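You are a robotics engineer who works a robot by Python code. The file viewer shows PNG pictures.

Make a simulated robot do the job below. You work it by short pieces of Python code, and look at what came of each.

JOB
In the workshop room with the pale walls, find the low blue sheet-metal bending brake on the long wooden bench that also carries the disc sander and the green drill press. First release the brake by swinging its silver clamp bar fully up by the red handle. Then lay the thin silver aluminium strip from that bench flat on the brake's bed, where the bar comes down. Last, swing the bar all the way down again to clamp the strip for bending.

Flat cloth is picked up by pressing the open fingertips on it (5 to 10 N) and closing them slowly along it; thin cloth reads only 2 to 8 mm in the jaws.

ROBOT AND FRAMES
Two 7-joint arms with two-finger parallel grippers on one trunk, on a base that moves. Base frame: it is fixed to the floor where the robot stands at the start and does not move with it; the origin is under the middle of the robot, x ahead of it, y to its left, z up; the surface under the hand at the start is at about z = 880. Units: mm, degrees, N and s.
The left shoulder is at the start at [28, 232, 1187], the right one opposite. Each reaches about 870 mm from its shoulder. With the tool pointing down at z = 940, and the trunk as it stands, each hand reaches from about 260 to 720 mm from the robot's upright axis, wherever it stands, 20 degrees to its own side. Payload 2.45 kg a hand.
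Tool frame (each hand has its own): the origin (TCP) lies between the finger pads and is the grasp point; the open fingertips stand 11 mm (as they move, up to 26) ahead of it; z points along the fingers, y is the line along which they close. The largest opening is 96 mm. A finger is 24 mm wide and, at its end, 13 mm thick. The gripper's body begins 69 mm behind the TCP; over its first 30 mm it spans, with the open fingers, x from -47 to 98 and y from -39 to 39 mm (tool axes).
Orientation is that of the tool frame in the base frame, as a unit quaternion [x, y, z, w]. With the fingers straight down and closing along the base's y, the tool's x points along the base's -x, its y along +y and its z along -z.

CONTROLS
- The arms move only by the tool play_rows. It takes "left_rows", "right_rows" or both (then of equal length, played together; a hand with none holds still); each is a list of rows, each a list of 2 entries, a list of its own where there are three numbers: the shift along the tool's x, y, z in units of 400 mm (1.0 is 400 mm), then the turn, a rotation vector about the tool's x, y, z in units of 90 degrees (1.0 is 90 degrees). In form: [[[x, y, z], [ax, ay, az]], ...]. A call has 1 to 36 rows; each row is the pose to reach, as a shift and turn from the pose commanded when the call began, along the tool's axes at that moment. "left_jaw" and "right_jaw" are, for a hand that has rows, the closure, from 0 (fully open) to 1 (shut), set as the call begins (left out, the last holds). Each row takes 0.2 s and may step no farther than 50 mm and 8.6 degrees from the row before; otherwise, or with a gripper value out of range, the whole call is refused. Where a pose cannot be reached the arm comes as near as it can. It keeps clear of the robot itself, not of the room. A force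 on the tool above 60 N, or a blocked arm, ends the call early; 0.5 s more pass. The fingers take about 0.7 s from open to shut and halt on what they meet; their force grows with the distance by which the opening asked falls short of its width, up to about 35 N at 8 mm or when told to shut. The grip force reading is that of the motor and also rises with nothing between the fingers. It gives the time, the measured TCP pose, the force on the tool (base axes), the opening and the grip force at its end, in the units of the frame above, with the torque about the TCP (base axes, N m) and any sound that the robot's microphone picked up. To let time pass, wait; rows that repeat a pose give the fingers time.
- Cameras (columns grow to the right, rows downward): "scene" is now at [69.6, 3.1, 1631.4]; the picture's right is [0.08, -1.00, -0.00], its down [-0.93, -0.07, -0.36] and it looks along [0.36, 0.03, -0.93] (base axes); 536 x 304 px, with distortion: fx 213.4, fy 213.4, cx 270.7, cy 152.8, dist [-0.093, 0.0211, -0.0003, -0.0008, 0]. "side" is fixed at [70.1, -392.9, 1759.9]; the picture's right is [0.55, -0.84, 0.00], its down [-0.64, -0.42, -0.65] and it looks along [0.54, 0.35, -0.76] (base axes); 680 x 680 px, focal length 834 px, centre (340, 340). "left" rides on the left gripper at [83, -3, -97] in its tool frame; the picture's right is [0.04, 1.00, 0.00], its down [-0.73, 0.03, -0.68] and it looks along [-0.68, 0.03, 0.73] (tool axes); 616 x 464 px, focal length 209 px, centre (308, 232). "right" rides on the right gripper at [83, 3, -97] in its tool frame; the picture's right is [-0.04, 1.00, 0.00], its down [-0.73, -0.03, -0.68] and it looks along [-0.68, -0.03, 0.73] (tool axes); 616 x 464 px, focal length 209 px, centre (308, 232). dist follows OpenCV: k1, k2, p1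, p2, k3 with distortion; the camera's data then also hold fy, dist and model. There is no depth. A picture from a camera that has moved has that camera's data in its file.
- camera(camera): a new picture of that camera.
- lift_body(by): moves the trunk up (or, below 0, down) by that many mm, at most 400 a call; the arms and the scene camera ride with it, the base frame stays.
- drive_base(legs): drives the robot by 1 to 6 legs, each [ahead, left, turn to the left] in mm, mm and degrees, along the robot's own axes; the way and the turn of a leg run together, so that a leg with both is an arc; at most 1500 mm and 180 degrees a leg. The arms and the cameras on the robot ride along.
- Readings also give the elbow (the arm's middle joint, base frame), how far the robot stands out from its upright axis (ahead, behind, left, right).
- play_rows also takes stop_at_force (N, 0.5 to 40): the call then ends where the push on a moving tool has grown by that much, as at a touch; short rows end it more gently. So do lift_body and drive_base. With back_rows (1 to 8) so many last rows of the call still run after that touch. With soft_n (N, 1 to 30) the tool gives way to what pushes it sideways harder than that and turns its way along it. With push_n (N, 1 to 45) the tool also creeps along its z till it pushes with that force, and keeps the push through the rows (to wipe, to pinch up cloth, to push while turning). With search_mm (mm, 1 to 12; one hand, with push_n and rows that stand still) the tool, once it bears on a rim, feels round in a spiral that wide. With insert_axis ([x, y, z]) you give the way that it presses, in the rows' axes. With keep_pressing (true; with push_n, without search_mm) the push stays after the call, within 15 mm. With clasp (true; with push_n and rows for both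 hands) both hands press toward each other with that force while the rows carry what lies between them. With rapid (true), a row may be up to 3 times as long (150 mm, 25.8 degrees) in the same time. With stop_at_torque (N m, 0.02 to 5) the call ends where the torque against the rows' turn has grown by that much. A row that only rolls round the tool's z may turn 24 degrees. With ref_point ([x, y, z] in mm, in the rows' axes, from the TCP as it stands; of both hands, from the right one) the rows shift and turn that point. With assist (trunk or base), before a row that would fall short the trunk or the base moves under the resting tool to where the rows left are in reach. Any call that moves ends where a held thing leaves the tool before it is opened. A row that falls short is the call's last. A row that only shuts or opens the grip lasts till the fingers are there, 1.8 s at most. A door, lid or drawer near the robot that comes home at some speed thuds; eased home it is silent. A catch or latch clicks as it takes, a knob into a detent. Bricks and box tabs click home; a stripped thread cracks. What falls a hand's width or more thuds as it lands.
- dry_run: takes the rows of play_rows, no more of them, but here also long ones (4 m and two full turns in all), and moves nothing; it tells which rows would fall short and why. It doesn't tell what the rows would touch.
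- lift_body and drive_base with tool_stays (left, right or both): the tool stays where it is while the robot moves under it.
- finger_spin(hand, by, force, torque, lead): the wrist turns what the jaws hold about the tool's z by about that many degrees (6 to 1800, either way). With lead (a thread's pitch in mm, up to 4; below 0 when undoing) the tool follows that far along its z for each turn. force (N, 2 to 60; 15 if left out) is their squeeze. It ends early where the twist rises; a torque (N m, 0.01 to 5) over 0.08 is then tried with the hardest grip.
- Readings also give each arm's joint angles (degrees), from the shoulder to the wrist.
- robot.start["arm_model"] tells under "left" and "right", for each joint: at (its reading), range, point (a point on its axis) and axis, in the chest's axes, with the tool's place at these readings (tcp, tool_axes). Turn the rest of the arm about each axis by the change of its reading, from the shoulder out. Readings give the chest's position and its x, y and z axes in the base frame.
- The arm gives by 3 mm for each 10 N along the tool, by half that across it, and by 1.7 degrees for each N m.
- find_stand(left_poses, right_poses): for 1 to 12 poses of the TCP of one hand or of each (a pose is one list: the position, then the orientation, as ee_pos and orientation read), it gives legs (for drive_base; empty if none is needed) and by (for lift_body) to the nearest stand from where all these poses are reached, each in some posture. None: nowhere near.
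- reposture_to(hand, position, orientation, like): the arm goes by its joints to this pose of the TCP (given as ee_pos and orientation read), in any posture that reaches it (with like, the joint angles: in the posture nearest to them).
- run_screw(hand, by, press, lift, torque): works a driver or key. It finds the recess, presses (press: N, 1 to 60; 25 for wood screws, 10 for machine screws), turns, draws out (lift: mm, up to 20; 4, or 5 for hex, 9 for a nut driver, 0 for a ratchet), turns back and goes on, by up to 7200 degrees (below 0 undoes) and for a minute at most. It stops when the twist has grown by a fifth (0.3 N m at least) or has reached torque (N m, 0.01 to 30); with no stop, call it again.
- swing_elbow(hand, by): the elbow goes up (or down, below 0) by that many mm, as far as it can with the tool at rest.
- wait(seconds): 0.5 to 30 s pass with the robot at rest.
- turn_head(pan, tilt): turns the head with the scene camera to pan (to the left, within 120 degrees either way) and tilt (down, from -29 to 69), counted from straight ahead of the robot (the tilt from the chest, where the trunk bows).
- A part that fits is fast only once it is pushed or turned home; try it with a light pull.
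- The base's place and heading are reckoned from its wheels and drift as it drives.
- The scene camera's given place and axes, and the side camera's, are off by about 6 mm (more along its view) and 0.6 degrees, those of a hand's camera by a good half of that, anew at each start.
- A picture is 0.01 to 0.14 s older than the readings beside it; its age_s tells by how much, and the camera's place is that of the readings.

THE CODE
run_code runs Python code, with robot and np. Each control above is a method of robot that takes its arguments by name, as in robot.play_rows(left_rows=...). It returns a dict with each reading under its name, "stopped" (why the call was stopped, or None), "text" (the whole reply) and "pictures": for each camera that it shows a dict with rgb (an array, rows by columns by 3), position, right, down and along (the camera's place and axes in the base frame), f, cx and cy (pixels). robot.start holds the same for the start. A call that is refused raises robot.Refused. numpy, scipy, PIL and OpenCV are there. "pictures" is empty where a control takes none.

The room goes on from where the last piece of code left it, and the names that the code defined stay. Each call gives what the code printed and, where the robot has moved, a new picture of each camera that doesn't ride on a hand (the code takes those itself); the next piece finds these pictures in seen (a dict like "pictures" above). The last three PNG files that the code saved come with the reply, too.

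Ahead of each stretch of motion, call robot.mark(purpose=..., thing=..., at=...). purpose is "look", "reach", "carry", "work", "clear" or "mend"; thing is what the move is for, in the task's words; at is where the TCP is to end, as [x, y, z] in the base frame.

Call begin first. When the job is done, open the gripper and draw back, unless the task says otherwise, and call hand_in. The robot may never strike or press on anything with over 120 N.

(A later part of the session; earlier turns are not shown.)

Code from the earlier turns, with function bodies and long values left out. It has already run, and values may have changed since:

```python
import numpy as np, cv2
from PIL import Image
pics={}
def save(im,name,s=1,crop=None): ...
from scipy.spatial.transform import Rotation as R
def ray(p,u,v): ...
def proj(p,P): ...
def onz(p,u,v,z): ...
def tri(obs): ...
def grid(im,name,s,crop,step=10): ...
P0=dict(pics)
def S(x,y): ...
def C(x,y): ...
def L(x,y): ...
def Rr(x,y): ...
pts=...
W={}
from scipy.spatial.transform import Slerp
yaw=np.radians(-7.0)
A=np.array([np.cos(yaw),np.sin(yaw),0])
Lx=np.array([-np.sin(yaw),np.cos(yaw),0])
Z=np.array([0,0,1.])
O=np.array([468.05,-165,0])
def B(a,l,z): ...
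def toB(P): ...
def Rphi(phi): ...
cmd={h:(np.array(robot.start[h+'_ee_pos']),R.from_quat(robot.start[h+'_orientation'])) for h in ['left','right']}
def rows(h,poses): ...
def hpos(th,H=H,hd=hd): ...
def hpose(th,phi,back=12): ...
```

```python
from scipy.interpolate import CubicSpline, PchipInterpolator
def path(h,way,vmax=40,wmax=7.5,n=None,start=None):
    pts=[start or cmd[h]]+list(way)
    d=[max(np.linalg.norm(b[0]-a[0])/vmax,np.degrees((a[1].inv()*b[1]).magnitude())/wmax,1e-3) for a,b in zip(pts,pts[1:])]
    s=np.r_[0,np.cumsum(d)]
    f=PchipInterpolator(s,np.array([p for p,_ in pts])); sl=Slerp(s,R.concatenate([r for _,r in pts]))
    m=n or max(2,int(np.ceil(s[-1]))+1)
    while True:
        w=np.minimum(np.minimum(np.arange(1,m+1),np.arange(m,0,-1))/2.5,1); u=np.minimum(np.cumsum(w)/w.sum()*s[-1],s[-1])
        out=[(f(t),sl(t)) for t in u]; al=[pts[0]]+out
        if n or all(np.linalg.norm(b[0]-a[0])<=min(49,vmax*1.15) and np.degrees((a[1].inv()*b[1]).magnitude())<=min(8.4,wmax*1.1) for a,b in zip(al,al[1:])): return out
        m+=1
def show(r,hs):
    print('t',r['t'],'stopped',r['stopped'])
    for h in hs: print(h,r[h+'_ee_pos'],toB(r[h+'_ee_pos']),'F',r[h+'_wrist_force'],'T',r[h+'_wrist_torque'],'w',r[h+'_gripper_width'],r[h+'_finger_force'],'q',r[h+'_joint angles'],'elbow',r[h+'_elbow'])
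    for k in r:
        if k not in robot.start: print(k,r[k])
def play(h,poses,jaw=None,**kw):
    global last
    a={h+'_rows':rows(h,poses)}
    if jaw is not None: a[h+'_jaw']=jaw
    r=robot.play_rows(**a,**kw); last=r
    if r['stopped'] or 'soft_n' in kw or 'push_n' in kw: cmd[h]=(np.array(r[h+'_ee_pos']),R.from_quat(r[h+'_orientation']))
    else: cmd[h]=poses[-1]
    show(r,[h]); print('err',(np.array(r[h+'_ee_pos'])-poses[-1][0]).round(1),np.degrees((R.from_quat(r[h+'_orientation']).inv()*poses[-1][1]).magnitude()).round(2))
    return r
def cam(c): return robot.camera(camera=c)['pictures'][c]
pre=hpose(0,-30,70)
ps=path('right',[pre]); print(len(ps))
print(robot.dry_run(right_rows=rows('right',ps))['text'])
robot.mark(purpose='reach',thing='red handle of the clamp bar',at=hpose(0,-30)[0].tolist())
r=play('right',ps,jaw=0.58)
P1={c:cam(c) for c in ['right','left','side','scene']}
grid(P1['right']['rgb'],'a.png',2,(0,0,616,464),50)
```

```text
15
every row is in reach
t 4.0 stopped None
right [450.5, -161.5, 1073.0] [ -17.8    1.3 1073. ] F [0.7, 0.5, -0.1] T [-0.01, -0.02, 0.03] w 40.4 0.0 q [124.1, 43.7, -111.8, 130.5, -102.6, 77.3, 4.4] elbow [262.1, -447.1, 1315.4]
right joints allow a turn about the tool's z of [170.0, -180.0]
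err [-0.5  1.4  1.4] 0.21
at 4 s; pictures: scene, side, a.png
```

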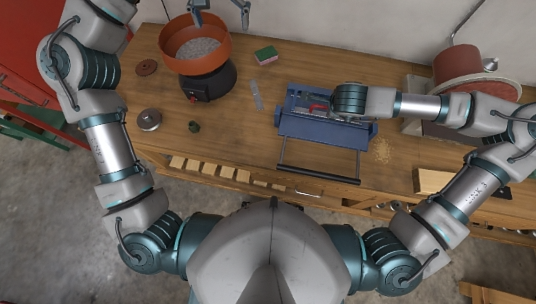

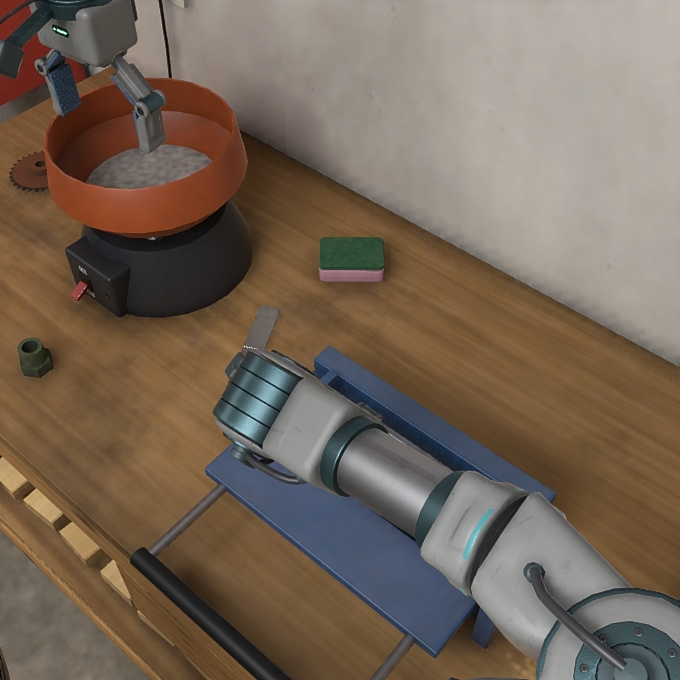

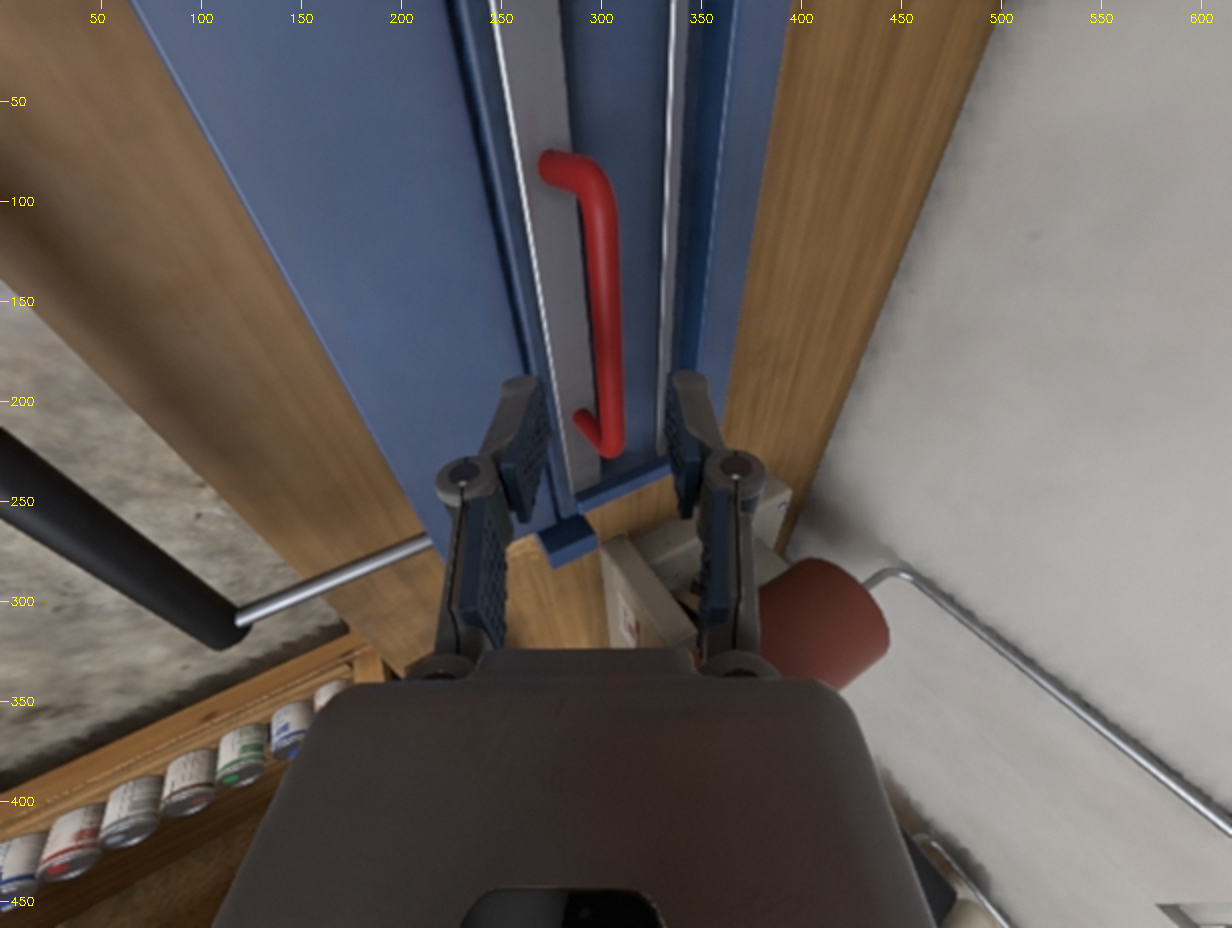

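```python
def overlay(p,lines,name,s=2,crop=None):
    im=p['rgb']; crop=crop or (0,0,im.shape[1],im.shape[0])
    a=im[crop[1]:crop[3],crop[0]:crop[2]]
    a=np.array(Image.fromarray(a).resize((int(a.shape[1]*s),int(a.shape[0]*s)),Image.BICUBIC))
    for ln in lines:
        q=[((proj(p,P)-crop[:2])*s).round().astype(int) for P in ln]
        for x,y in zip(q,q[1:]): cv2.line(a,tuple(map(int,x)),tuple(map(int,y)),(0,255,0),1)
        if len(q)==1: cv2.circle(a,tuple(map(int,q[0])),3,(255,255,0),1)
    Image.fromarray(a).save(name)
def R1(x,y): return (P1['right'],x/2,y/2)
for k,o in [('h foot L',R1(551,166)),('h foot R',R1(582,418)),('h top L',R1(592,182)),('h top R',R1(611,445))]:
    X,e=tri(pts[k]+[o]); print(k,toB(X),e)
def redmask(im):
    im=im.astype(int); return (im[...,0]>1.9*im[...,1])&(im[...,0]>1.7*im[...,2])&(im[...,0]>45)
m=redmask(P1['right']['rgb'])
for v in range(110,201,15):
    us=np.where(m[v,280:330])[0]+280
    c=(us.min()+us.max()+1)/2
    print(v,c,len(us),[toB(onz(P1['right'],c,v+.5,z)) for z in (1005,1011)])
for nm,us_,vr in [('right',range(395,455,15),(55,90)),('left',range(85,135,15),(70,105)),('side',range(350,405,15),(425,490))]:
    m=redmask(P0[nm]['rgb'])
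    for u in us_:
        vs=np.where(m[vr[0]:vr[1],u])[0]+vr[0]; c=(vs.min()+vs.max()+1)/2
        print(nm,u,c,len(vs),[toB(onz(P0[nm],u+.5,c,z)) for z in (1005,1011)])
overlay(P1['right'],[[B(17.5,60,974),B(17.5,60,1011),B(17.5,-60,1011),B(17.5,-60,974)],[B(0,120,959),B(0,-158,959)],[B(99.5,120,978),B(99.5,-158,978)],[B(128,120,978),B(128,-158,978)],[B(3,120,974),B(3,-130,974)],[B(33,120,974),B(33,-130,974)]],'a.png',4,(180,0,440,290))
```

```text
h foot L [ 15.6  59.6 976.6] [0.9, 3.3, 4.6, 4.4]
h foot R [ 15.  -59.9 977.2] [1.6, 3.4, 2.3, 3.9]
h top L [  16.6   56.9 1011.7] [2.5, 4.8, 3.9, 3.1, 5.6]
h top R [  17.7  -60.6 1008.5] [5.2, 7.5, 1.8, 9.4, 4.4]
110 300.0 18 [array([  15.9,   44.6, 1005. ]), array([  12.8,   46.1, 1011. ])]
125 301.0 16 [array([  16. ,   34.4, 1005. ]), array([  12.9,   36.3, 1011. ])]
140 302.0 16 [array([  16.1,   23.1, 1005. ]), array([  13. ,   25.5, 1011. ])]
155 302.5 15 [array([  15.8,   10.9, 1005. ]), array([  12.7,   13.7, 1011. ])]
170 304.0 14 [array([  16.4,   -2.9, 1005. ]), array([1.330e+01, 5.000e-01, 1.011e+03])]
185 304.5 13 [array([  16. ,  -17.9, 1005. ]), array([  12.9,  -13.9, 1011. ])]
200 305.5 13 [array([  16.1,  -34.8, 1005. ]), array([  13. ,  -30.2, 1011. ])]
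right 395 69.0 9 [array([  17.6,  -49.9, 1005. ]), array([  17.2,  -51.9, 1011. ])]
right 410 70.5 11 [array([  17.5,  -28. , 1005. ]), array([  17.1,  -30.4, 1011. ])]
right 425 72.0 10 [array([  17.4,   -5.9, 1005. ]), array([  17. ,   -8.6, 1011. ])]
right 440 73.5 11 [array([  17.3,   16.4, 1005. ]), array([  16.9,   13.3, 1011. ])]
left 85 85.0 8 [array([  20.6,  -31.3, 1005. ]), array([  19. ,  -26.2, 1011. ])]
left 100 87.5 9 [array([  20.4,   -9.9, 1005. ]), array([  18.8,   -5.2, 1011. ])]
left 115 90.0 8 [array([  20.2,   11.7, 1005. ]), array([  18.6,   16.1, 1011. ])]
left 130 93.0 8 [array([  20.8,   33.4, 1005. ]), array([  19.1,   37.5, 1011. ])]
side 350 442.0 14 [array([  22.8,   39.2, 1005. ]), array([  19.7,   36.7, 1011. ])]
side 365 452.0 14 [array([  23.4,   18.8, 1005. ]), array([  20.2,   16.5, 1011. ])]
side 380 463.0 14 [array([  22.9,   -1.9, 1005. ]), array([  19.8,   -4.1, 1011. ])]
side 395 473.5 15 [array([  22.9,  -21.9, 1005. ]), array([  19.8,  -23.9, 1011. ])]
at 4 s; pictures: a.png
```

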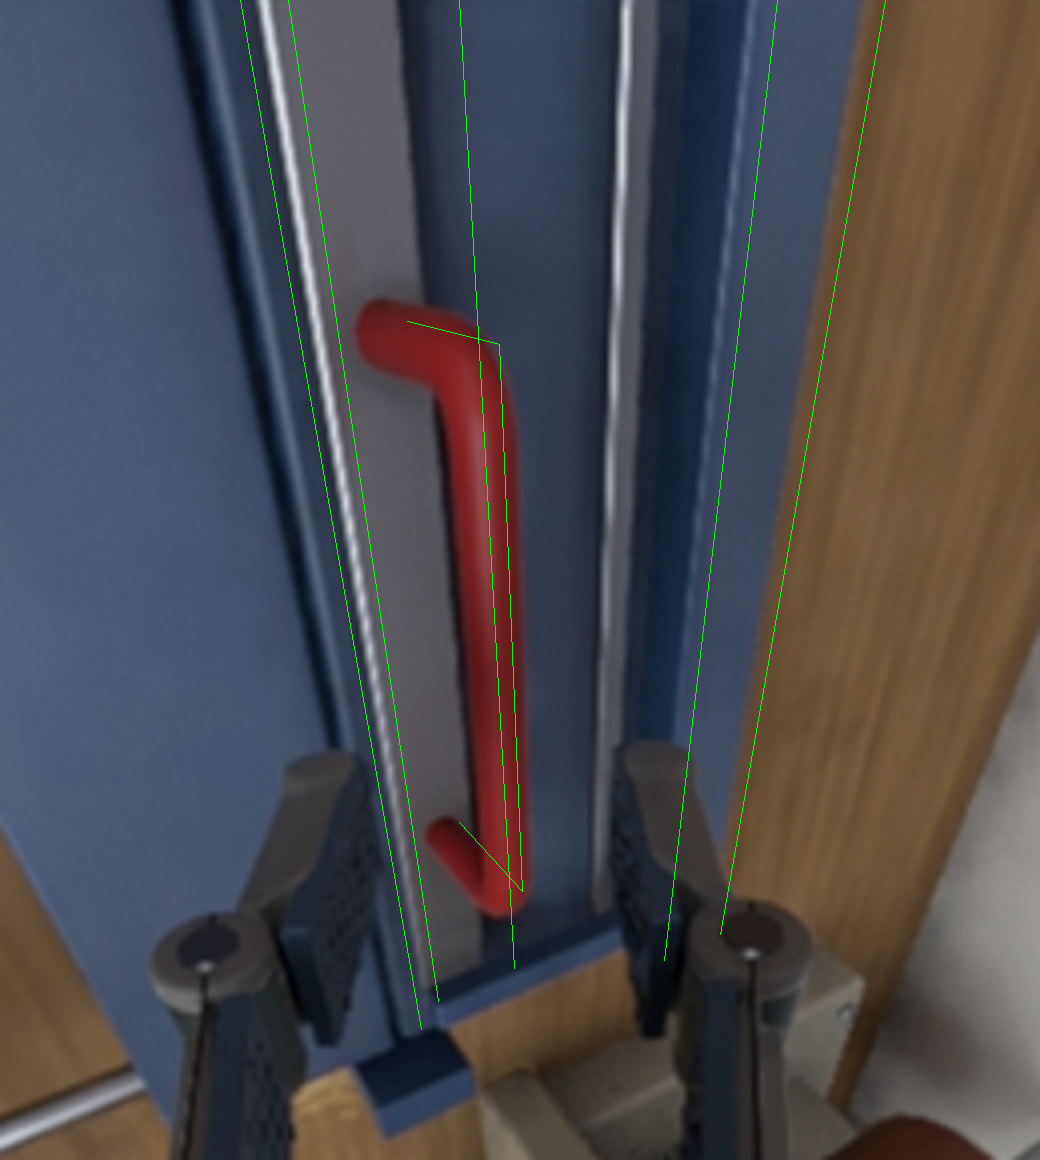

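```python
hd=np.array([18.,1010.]); H=np.array([112.,974.])
def hpose(th,phi,back=12):
    q=hpos(th,H,hd); r=Rphi(phi); return B(q[0],0,q[1])-back*r.apply([0,0,1]),r
g=hpose(0,-30,10)
r=play('right',path('right',[g],vmax=20))
r=play('right',[g],jaw=0.915)
P2={c:cam(c) for c in ['right','left']}
grid(P2['right']['rgb'],'a.png',2,(0,0,616,464),50)
grid(P2['left']['rgb'],'b.png',4,(0,0,320,240),20)
```

```text
t 5.4 stopped None
right [480.7, -165.8, 1020.1] [1.2700e+01 7.0000e-01 1.0201e+03] F [1.1, 1.1, -0.1] T [-0.02, -0.02, -0.02] w 40.4 0.1 q [117.7, 42.1, -116.2, 125.8, -110.8, 72.6, 4.4] elbow [280.1, -440.1, 1291.8]
right joints allow a turn about the tool's z of [180.0, -180.0]
err [-0.3  0.8  1.4] 0.23
t 6.5 stopped None
right [480.6, -165.0, 1021.0] [  12.5    1.5 1021. ] F [-1.3, 1.1, 0.6] T [0.02, -0.02, -0.04] w 11.2 13.8 q [117.6, 42.3, -116.2, 126.3, -111.5, 72.6, 5.1] elbow [279.3, -440.8, 1290.6]
left_mean force [-0.08, -0.08, -0.1]
right_mean force [-1.06, 1.01, 0.1]
right joints allow a turn about the tool's z of [180.0, -180.0]
err [-0.4  1.6  2.3] 0.2
at 7 s; pictures: scene, side, a.png, b.png
```

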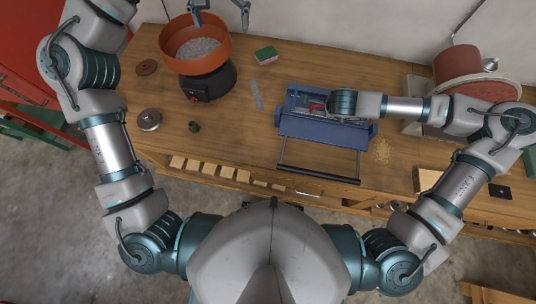

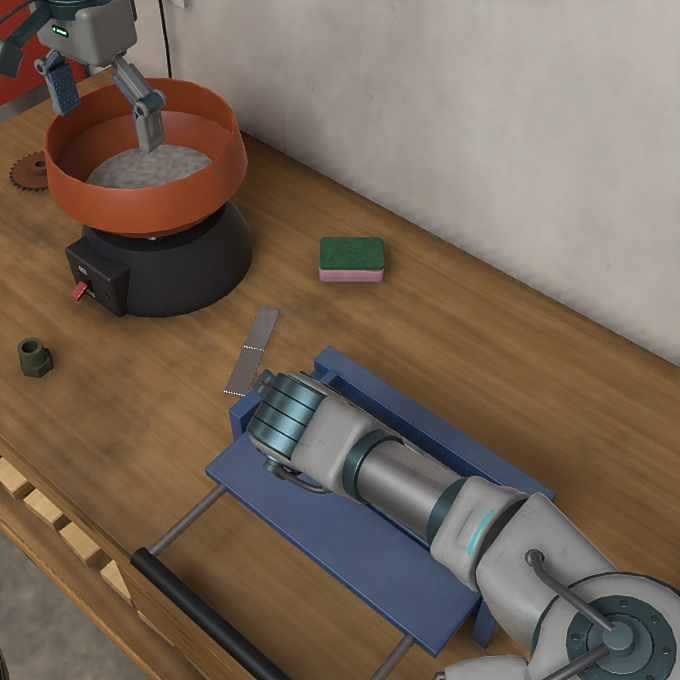

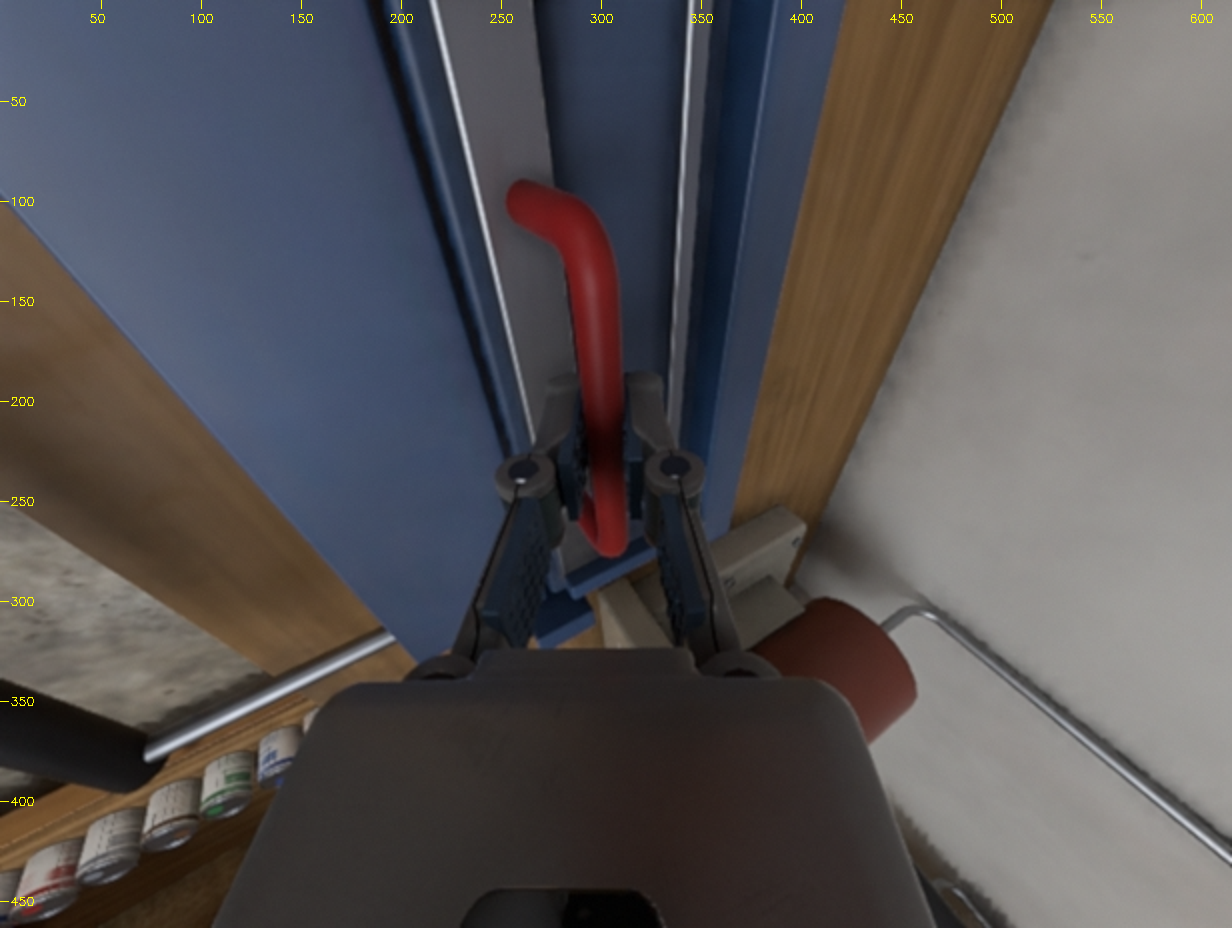

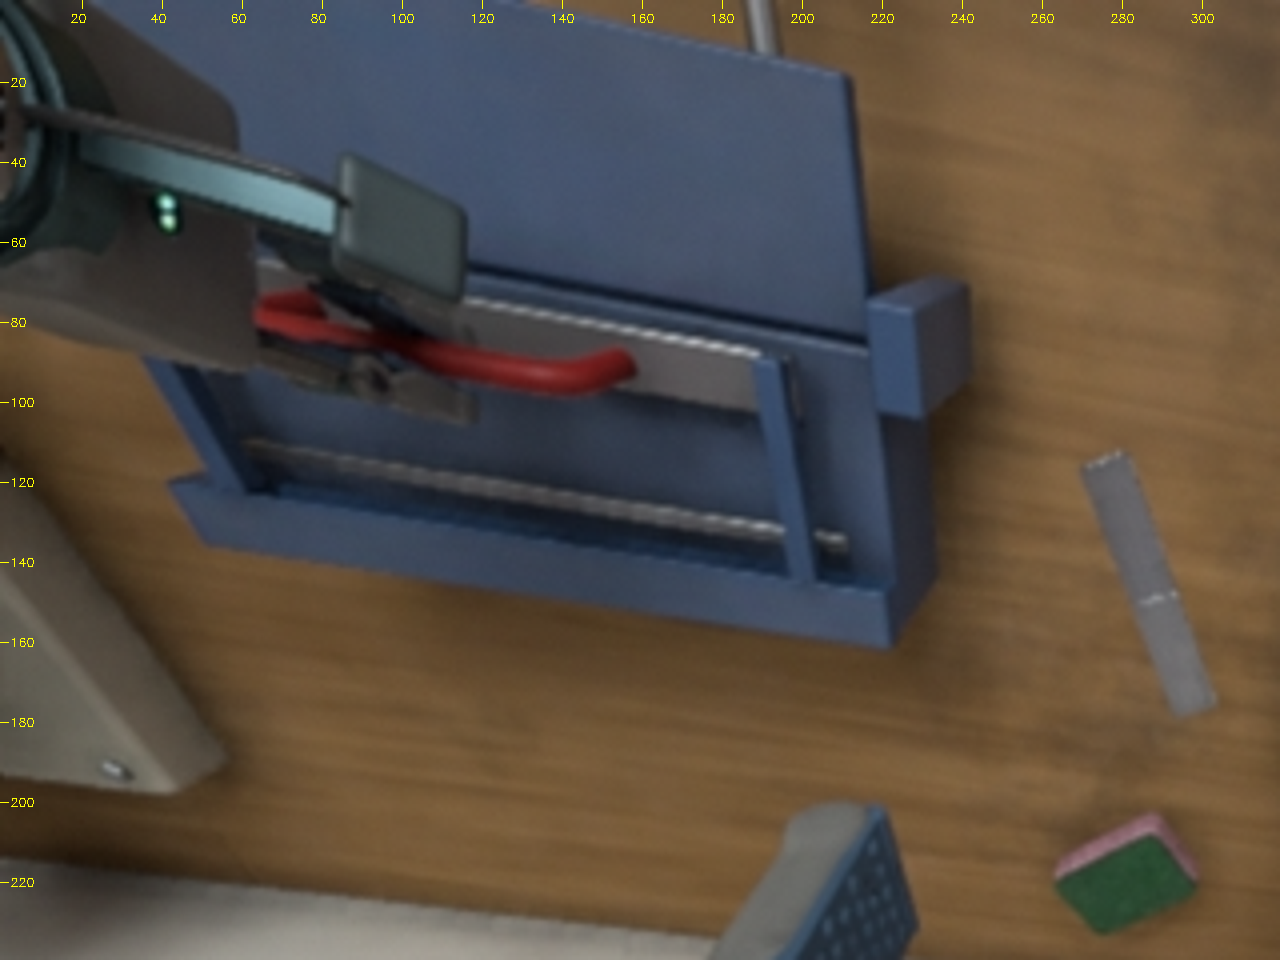

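```python
def phi_of(th): return -30+0.5*th
robot.mark(purpose='work',thing='clamp bar, swung up by the red handle',at=hpose(90,15,10)[0].tolist())
ps=[hpose(t,phi_of(t),10) for t in np.arange(2.5,35.1,2.5)]
r=play('right',ps,stop_at_force=22)
P3={c:cam(c) for c in ['right','left']}
grid(P3['right']['rgb'],'a.png',2,(0,0,616,464),50)
grid(P3['left']['rgb'],'b.png',4,(0,0,320,240),20)
```

```text
t 7.8 stopped stopped in row 4 (right hand): the force on the tool changed by as much as was asked; the commanded pose now lies on the row's line, as far along as the tool got
right [478.7, -165.7, 1023.3] [1.0700e+01 6.0000e-01 1.0233e+03] F [-1.6, -0.6, 2.0] T [0.03, -0.03, -0.03] w 11.2 14.7 q [117.6, 42.5, -115.0, 123.9, -105.9, 72.4, 1.0] elbow [274.8, -446.0, 1292.9]
right joints allow a turn about the tool's z of [180.0, -170.0]
stopped in row 4 (right hand) the force on the tool changed by as much as was asked; the commanded pose now lies on the row's line, as far along as the tool got
err [-42.4   5.8 -43.9] 13.94
at 8 s; pictures: scene, side, a.png, b.png
```

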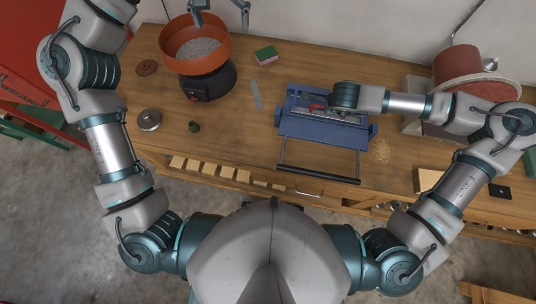

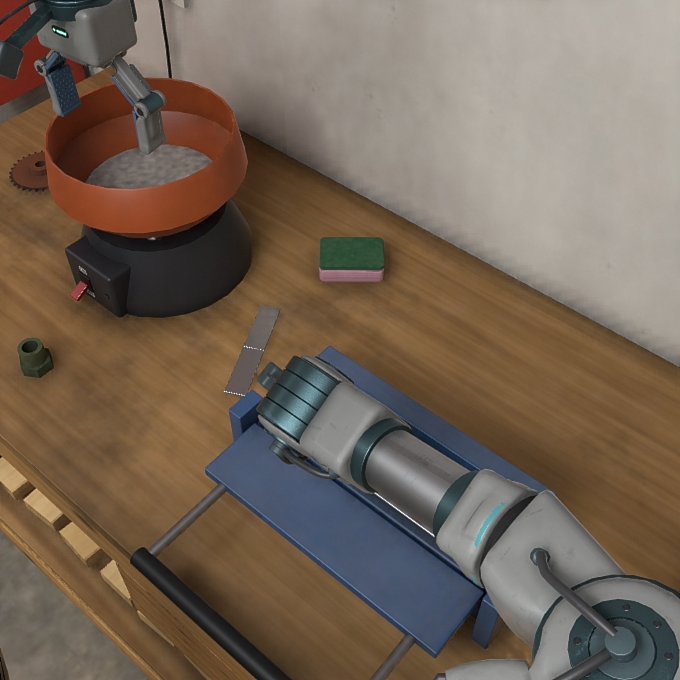

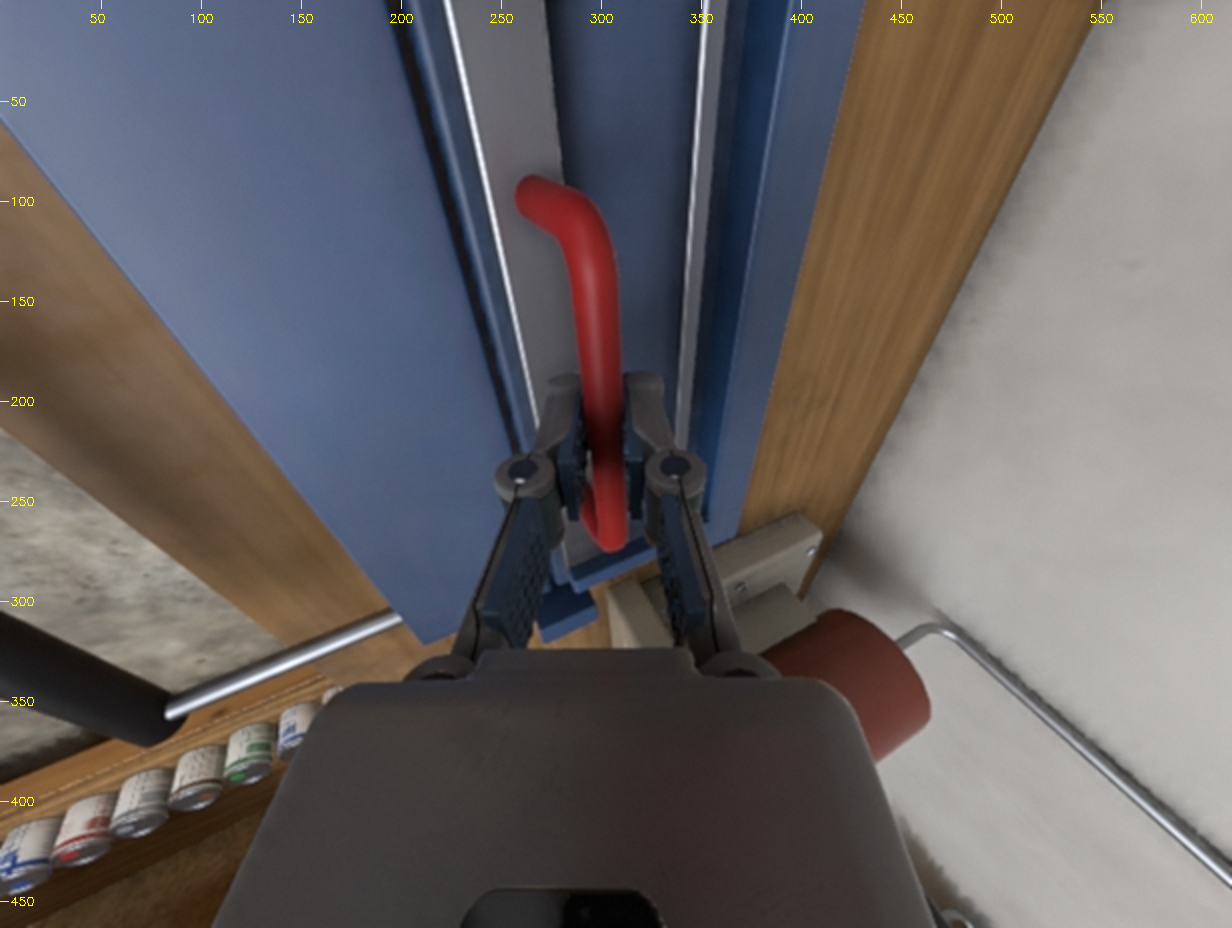

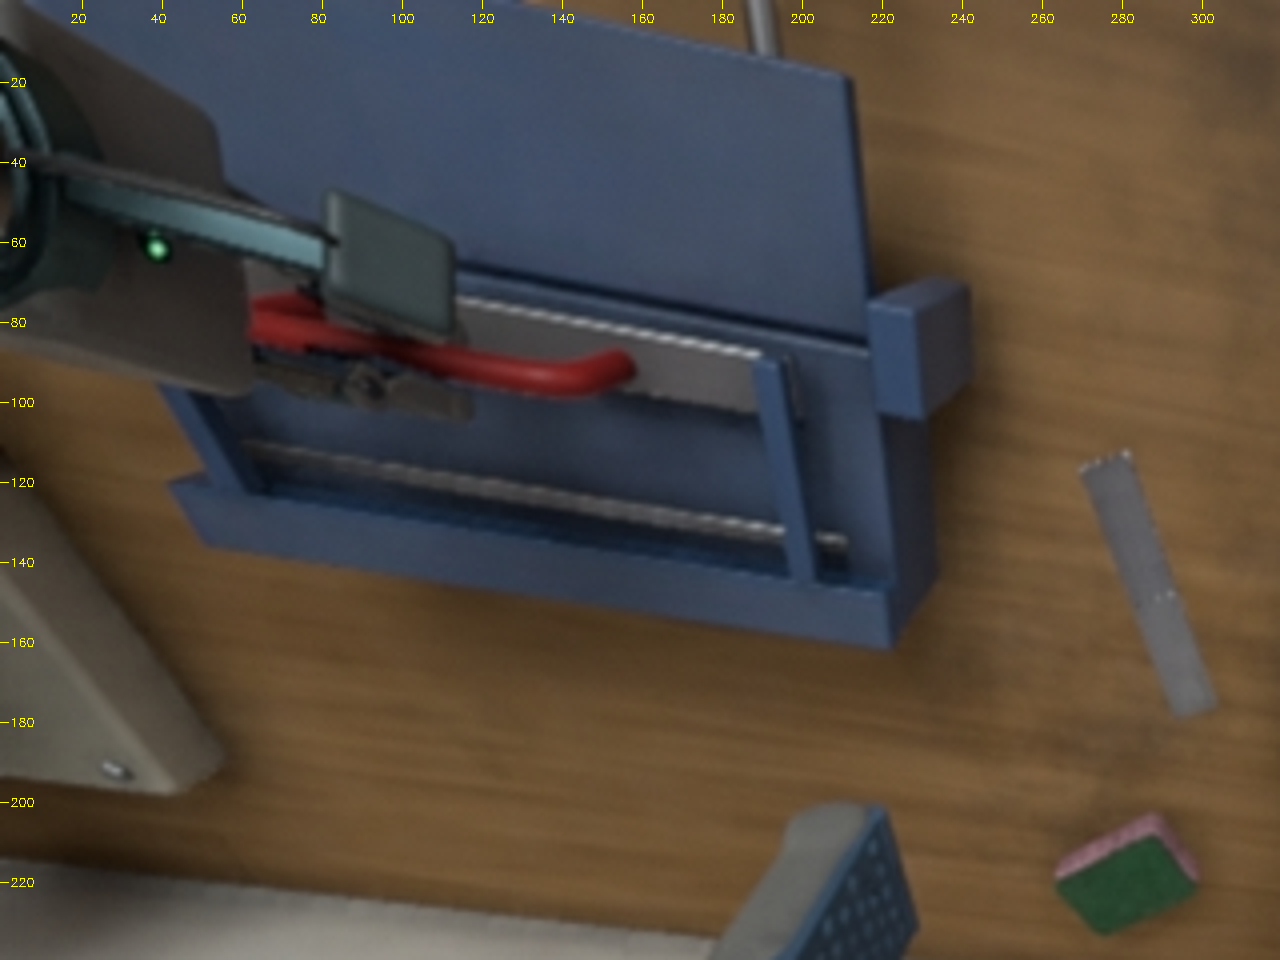

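```python
def tube(p,Rt,vs):
    im=p['rgb'].astype(float); red=np.clip(im[...,0]-0.5*(im[...,1]+im[...,2]),0,None); out=[]
    for v in vs:
        row=red[v-1:v+2,275:325].mean(0); x=np.linspace(0,49,981); y=np.interp(x,np.arange(50),row)
        i=np.where(y>0.35*y.max())[0]; e=[]
        for u in (x[i[0]],x[i[-1]]):
            o,d=ray(p,u+275.5,v+.5); d=Rt.inv().apply(d); e.append(np.arctan2(d[1],d[2]))
        out.append(6/np.sin((e[1]-e[0])/2)-97)
    return np.round(out,1)
print(tube(P1['right'],Rphi(-30),range(115,190,10)))
print(tube(P2['right'],Rphi(-30),range(140,190,8)))
print(tube(P3['right'],cmd['right'][1],range(140,190,8)))
p,rr=cmd['right']
print(np.degrees(np.arctan2(-rr.apply([0,0,1])@A,-rr.apply([0,0,1])[2])))
overlay(P3['left'],[[B(18,60,1010),B(18,-60,1010)]]+[[p+rr.apply([12,10,z])] for z in (-20,0,15,26)],'a.png',8,(40,50,180,130))
print(last['text'])
```

```text
[67.3 67.3 68.8 67.3 66.2 70.2 69.7 66.8]
[6.4 6.8 6.9 6.3 5.4 6.2 4.8]
[12.  12.3 12.  12.7 11.2 10.9  8.6]
-26.442629007189318
t: 7.8
left_ee_pos: [500.9, 148.9, 1303.5]
left_orientation: [-0.001, 1.0, 0.001, -0.001]
left_wrist_force: [0.0, -0.1, 0.5]
left_wrist_torque: [0.04, -0.02, -0.03]
left_gripper_width: 96.1
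left_finger_force: 0.1
left_joint angles: [125.6, 25.0, -87.3, 69.9, -65.6, 115.2, -128.8]
left_elbow: [299.7, 349.4, 1366.5]
right_ee_pos: [478.7, -165.7, 1023.3]
right_orientation: [0.73, 0.644, 0.153, 0.17]
right_wrist_force: [-1.6, -0.6, 2.0]
right_wrist_torque: [0.03, -0.03, -0.03]
right_gripper_width: 11.2
right_finger_force: 14.7
right_joint angles: [117.6, 42.5, -115.0, 123.9, -105.9, 72.4, 1.0]
right_elbow: [274.8, -446.0, 1292.9]
right joints allow a turn about the tool's z of: [180.0, -170.0]
trunk travel left (down, up): [-354.0, 213.0]
robot x, y, heading: [3.2, -0.4, 0.1]
stands out: [554.0, 277.0, 420.0, 519.0]
chest position: [11.8, -0.3, 1187.0]
chest axes: [[0.9991, 0.0, -0.0419], [0.0, 1.0, 0.0001], [0.0419, -0.0001, 0.9991]]
head pan, tilt: [4.6, 68.5]
stopped in row 4 (right hand): the force on the tool changed by as much as was asked; the commanded pose now lies on the row's line, as far along as the tool got
at 8 s; pictures: a.png
```

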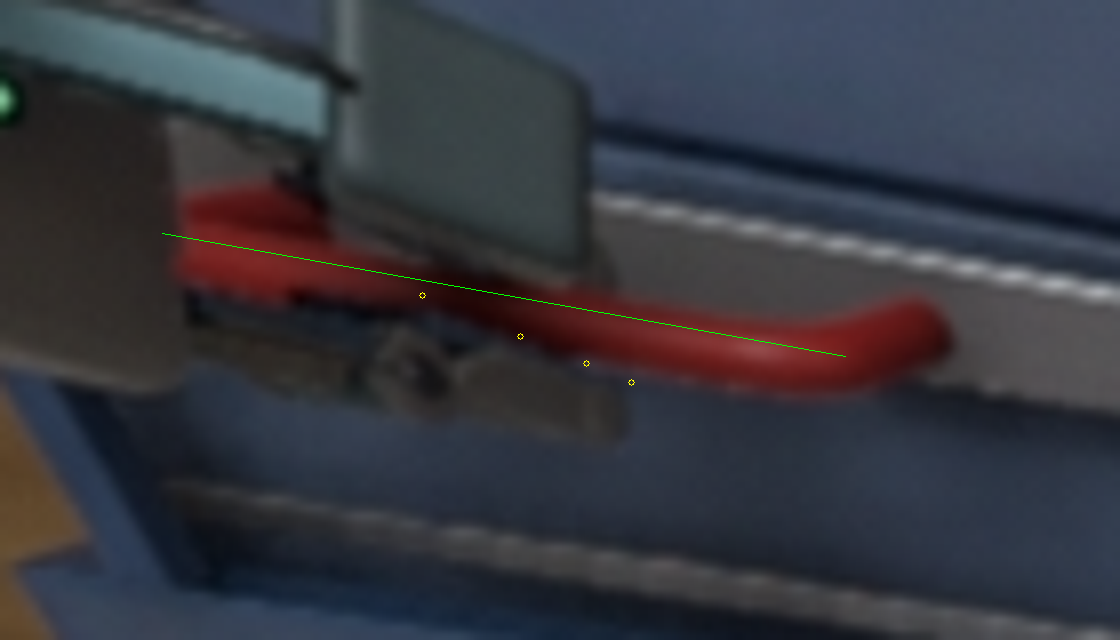

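```python
def meas(h,r=None):
    r=r or last; return (np.array(r[h+'_ee_pos']),R.from_quat(r[h+'_orientation']))
def swing(pose,dth,dphi,back=14):
    p,r=pose; q=p+back*r.apply([0,0,1]); h=B(H[0],0,H[1])
    q2=h+R.from_rotvec(Lx*np.radians(dth)).apply(q-h); r2=R.from_rotvec(Lx*np.radians(dphi))*r
    return q2-back*r2.apply([0,0,1]),r2
s=cmd['right']
ps=[s]*3+[swing(s,t,t) for t in np.arange(2.5,30.1,2.5)]
print(toB(ps[-1][0]))
r=play('right',ps,jaw=1.0,stop_at_force=40)
P4={c:cam(c) for c in ['right','left']}
grid(P4['right']['rgb'],'a.png',2,(0,0,616,464),50)
grid(P4['left']['rgb'],'b.png',4,(0,0,320,240),20)
print(tube(P4['right'],meas('right')[1],range(140,190,8)))
```

```text
[4.8900e+01 6.0000e-01 1.0674e+03]
t 11.4 stopped None
right [504.1, -167.8, 1062.3] [  36.1    1.6 1062.3] F [-37.2, 1.2, -7.1] T [0.29, 0.34, -0.19] w 11.6 34.8 q [114.5, 34.5, -108.9, 91.0, -67.3, 87.1, -31.0] elbow [309.0, -405.4, 1288.5]
right joints allow a turn about the tool's z of [220.0, -140.0]
err [-12.5   2.6  -5.1] 1.85
[12.1 11.8 12.3 12.5 11.8 11.2  8.6]
at 11 s; pictures: scene, side, a.png, b.png
```

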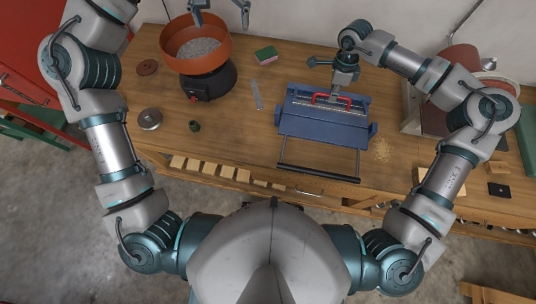

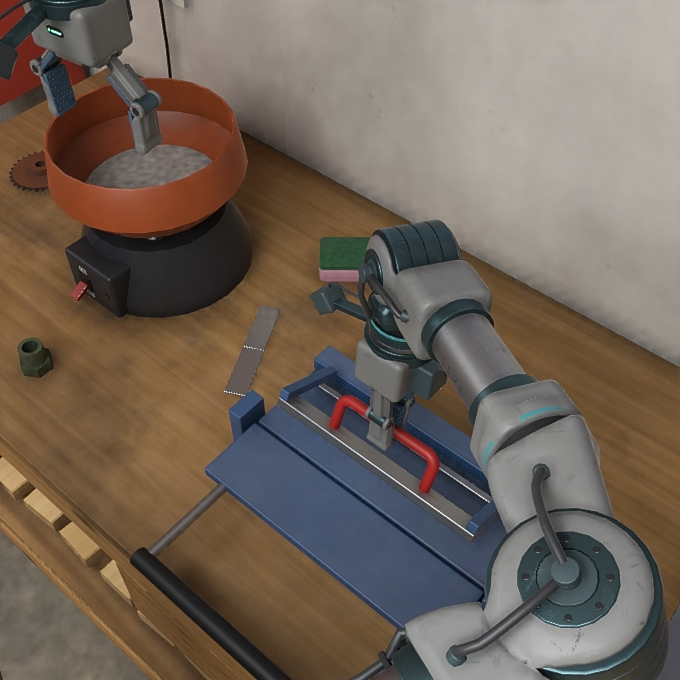

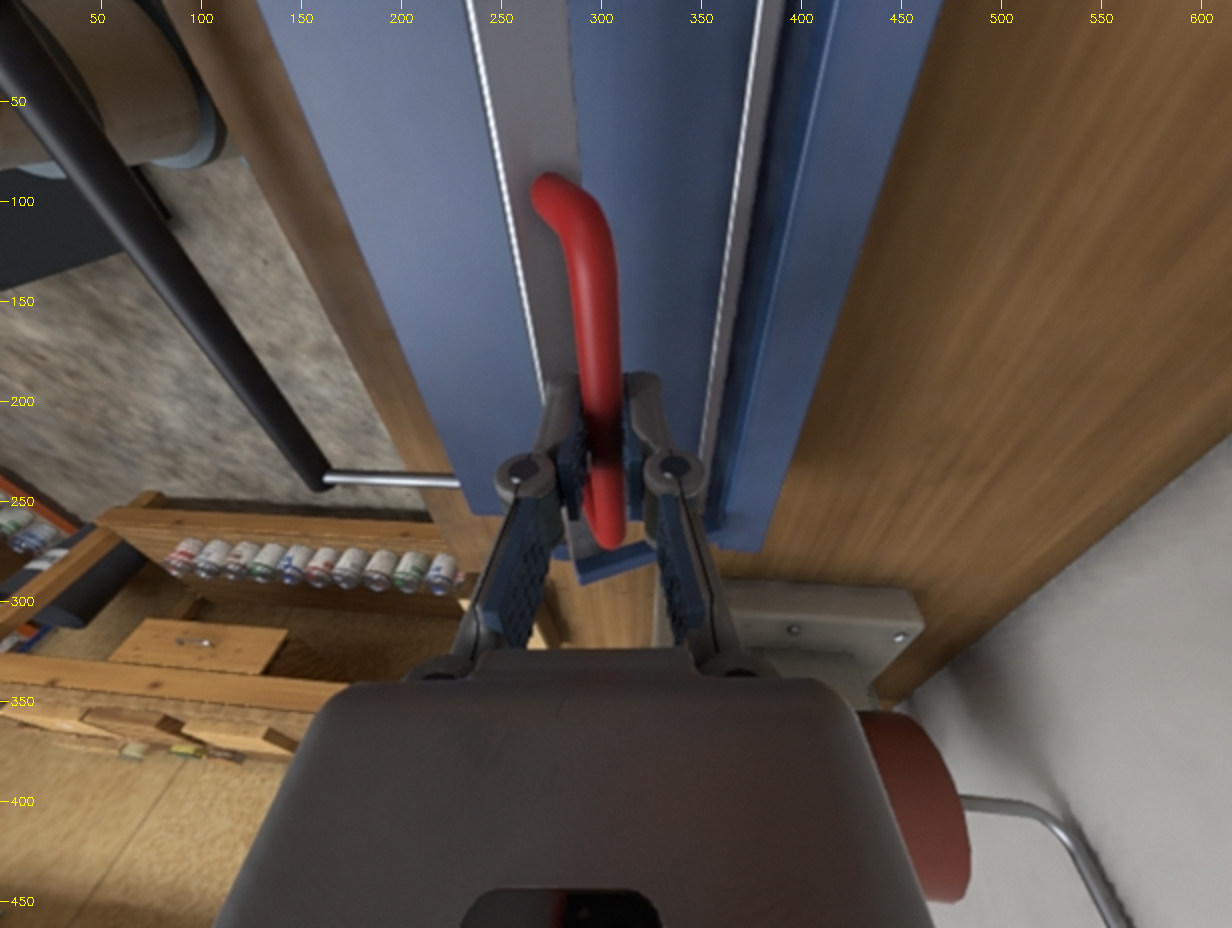

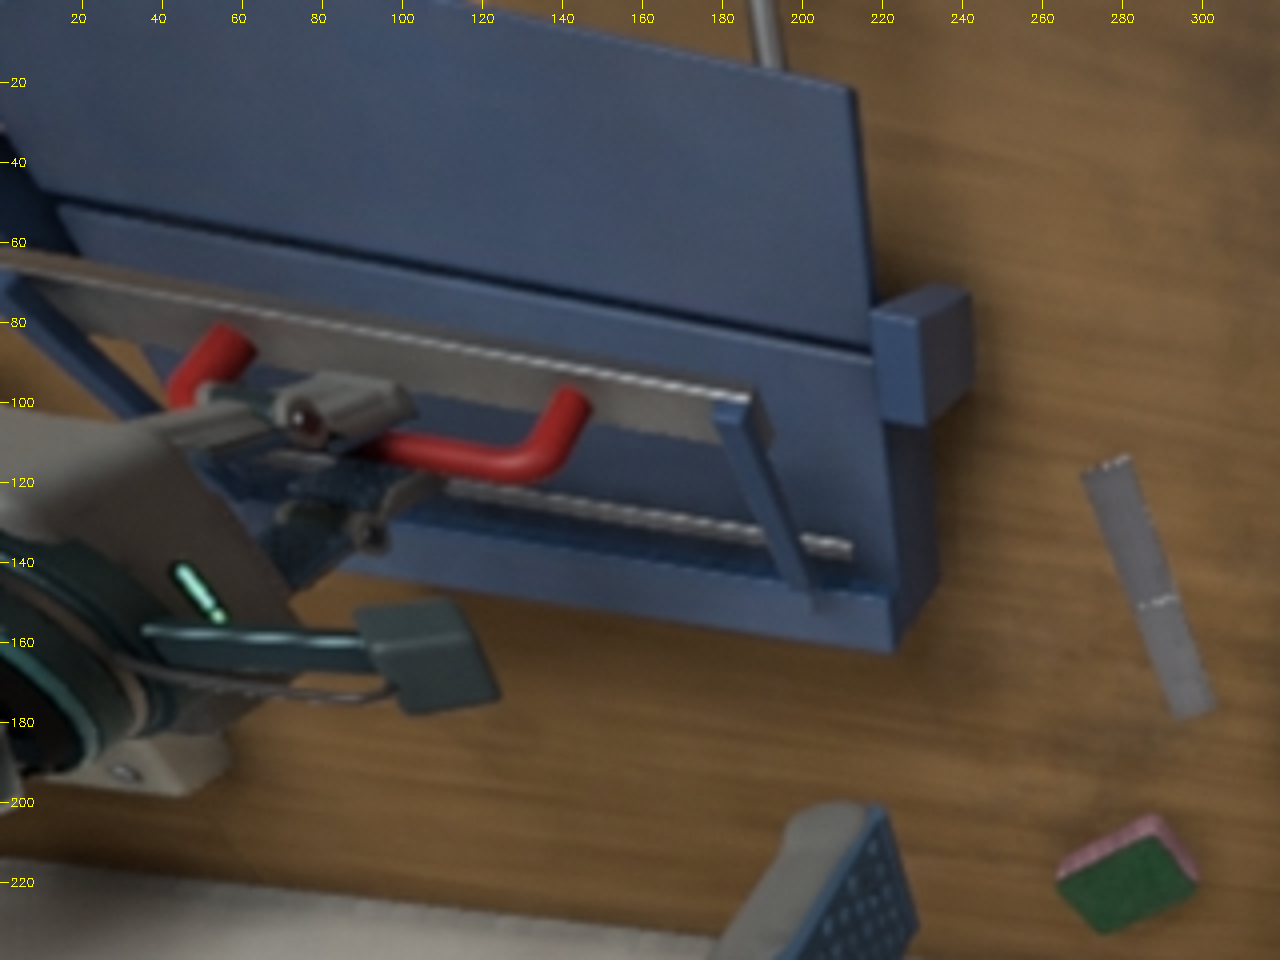

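```python
P4['side']=cam('side');P4['scene']=cam('scene')
print(last['text'])
grid(P4['side']['rgb'],'a.png',10,(260,335,370,460))
grid(P4['side']['rgb'],'b.png',10,(400,430,520,560))
grid(P4['left']['rgb'],'c.png',10,(110,75,230,170))
```

```text
t: 11.4
left_ee_pos: [495.0, 148.5, 1306.2]
left_orientation: [0.0, 1.0, 0.001, 0.001]
left_wrist_force: [-0.3, 0.2, 0.2]
left_wrist_torque: [0.01, -0.01, 0.02]
left_gripper_width: 96.1
left_finger_force: 0.0
left_joint angles: [125.6, 24.7, -87.4, 69.1, -65.7, 115.4, -129.3]
left_elbow: [297.7, 350.2, 1368.1]
right_ee_pos: [504.1, -167.8, 1062.3]
right_orientation: [0.748, 0.663, -0.032, -0.034]
right_wrist_force: [-37.2, 1.2, -7.1]
right_wrist_torque: [0.29, 0.34, -0.19]
right_gripper_width: 11.6
right_finger_force: 34.8
right_joint angles: [114.5, 34.5, -108.9, 91.0, -67.3, 87.1, -31.0]
right_elbow: [309.0, -405.4, 1288.5]
right joints allow a turn about the tool's z of: [220.0, -140.0]
trunk travel left (down, up): [-354.0, 213.0]
robot x, y, heading: [3.0, -0.4, 0.1]
stands out: [578.0, 277.0, 418.0, 481.0]
chest position: [6.1, -0.8, 1185.7]
chest axes: [[0.9993, -0.0002, -0.037], [0.0002, 1.0, 0.0002], [0.037, -0.0002, 0.9993]]
head pan, tilt: [4.6, 68.5]
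at 11 s; pictures: a.png, b.png, c.png
```

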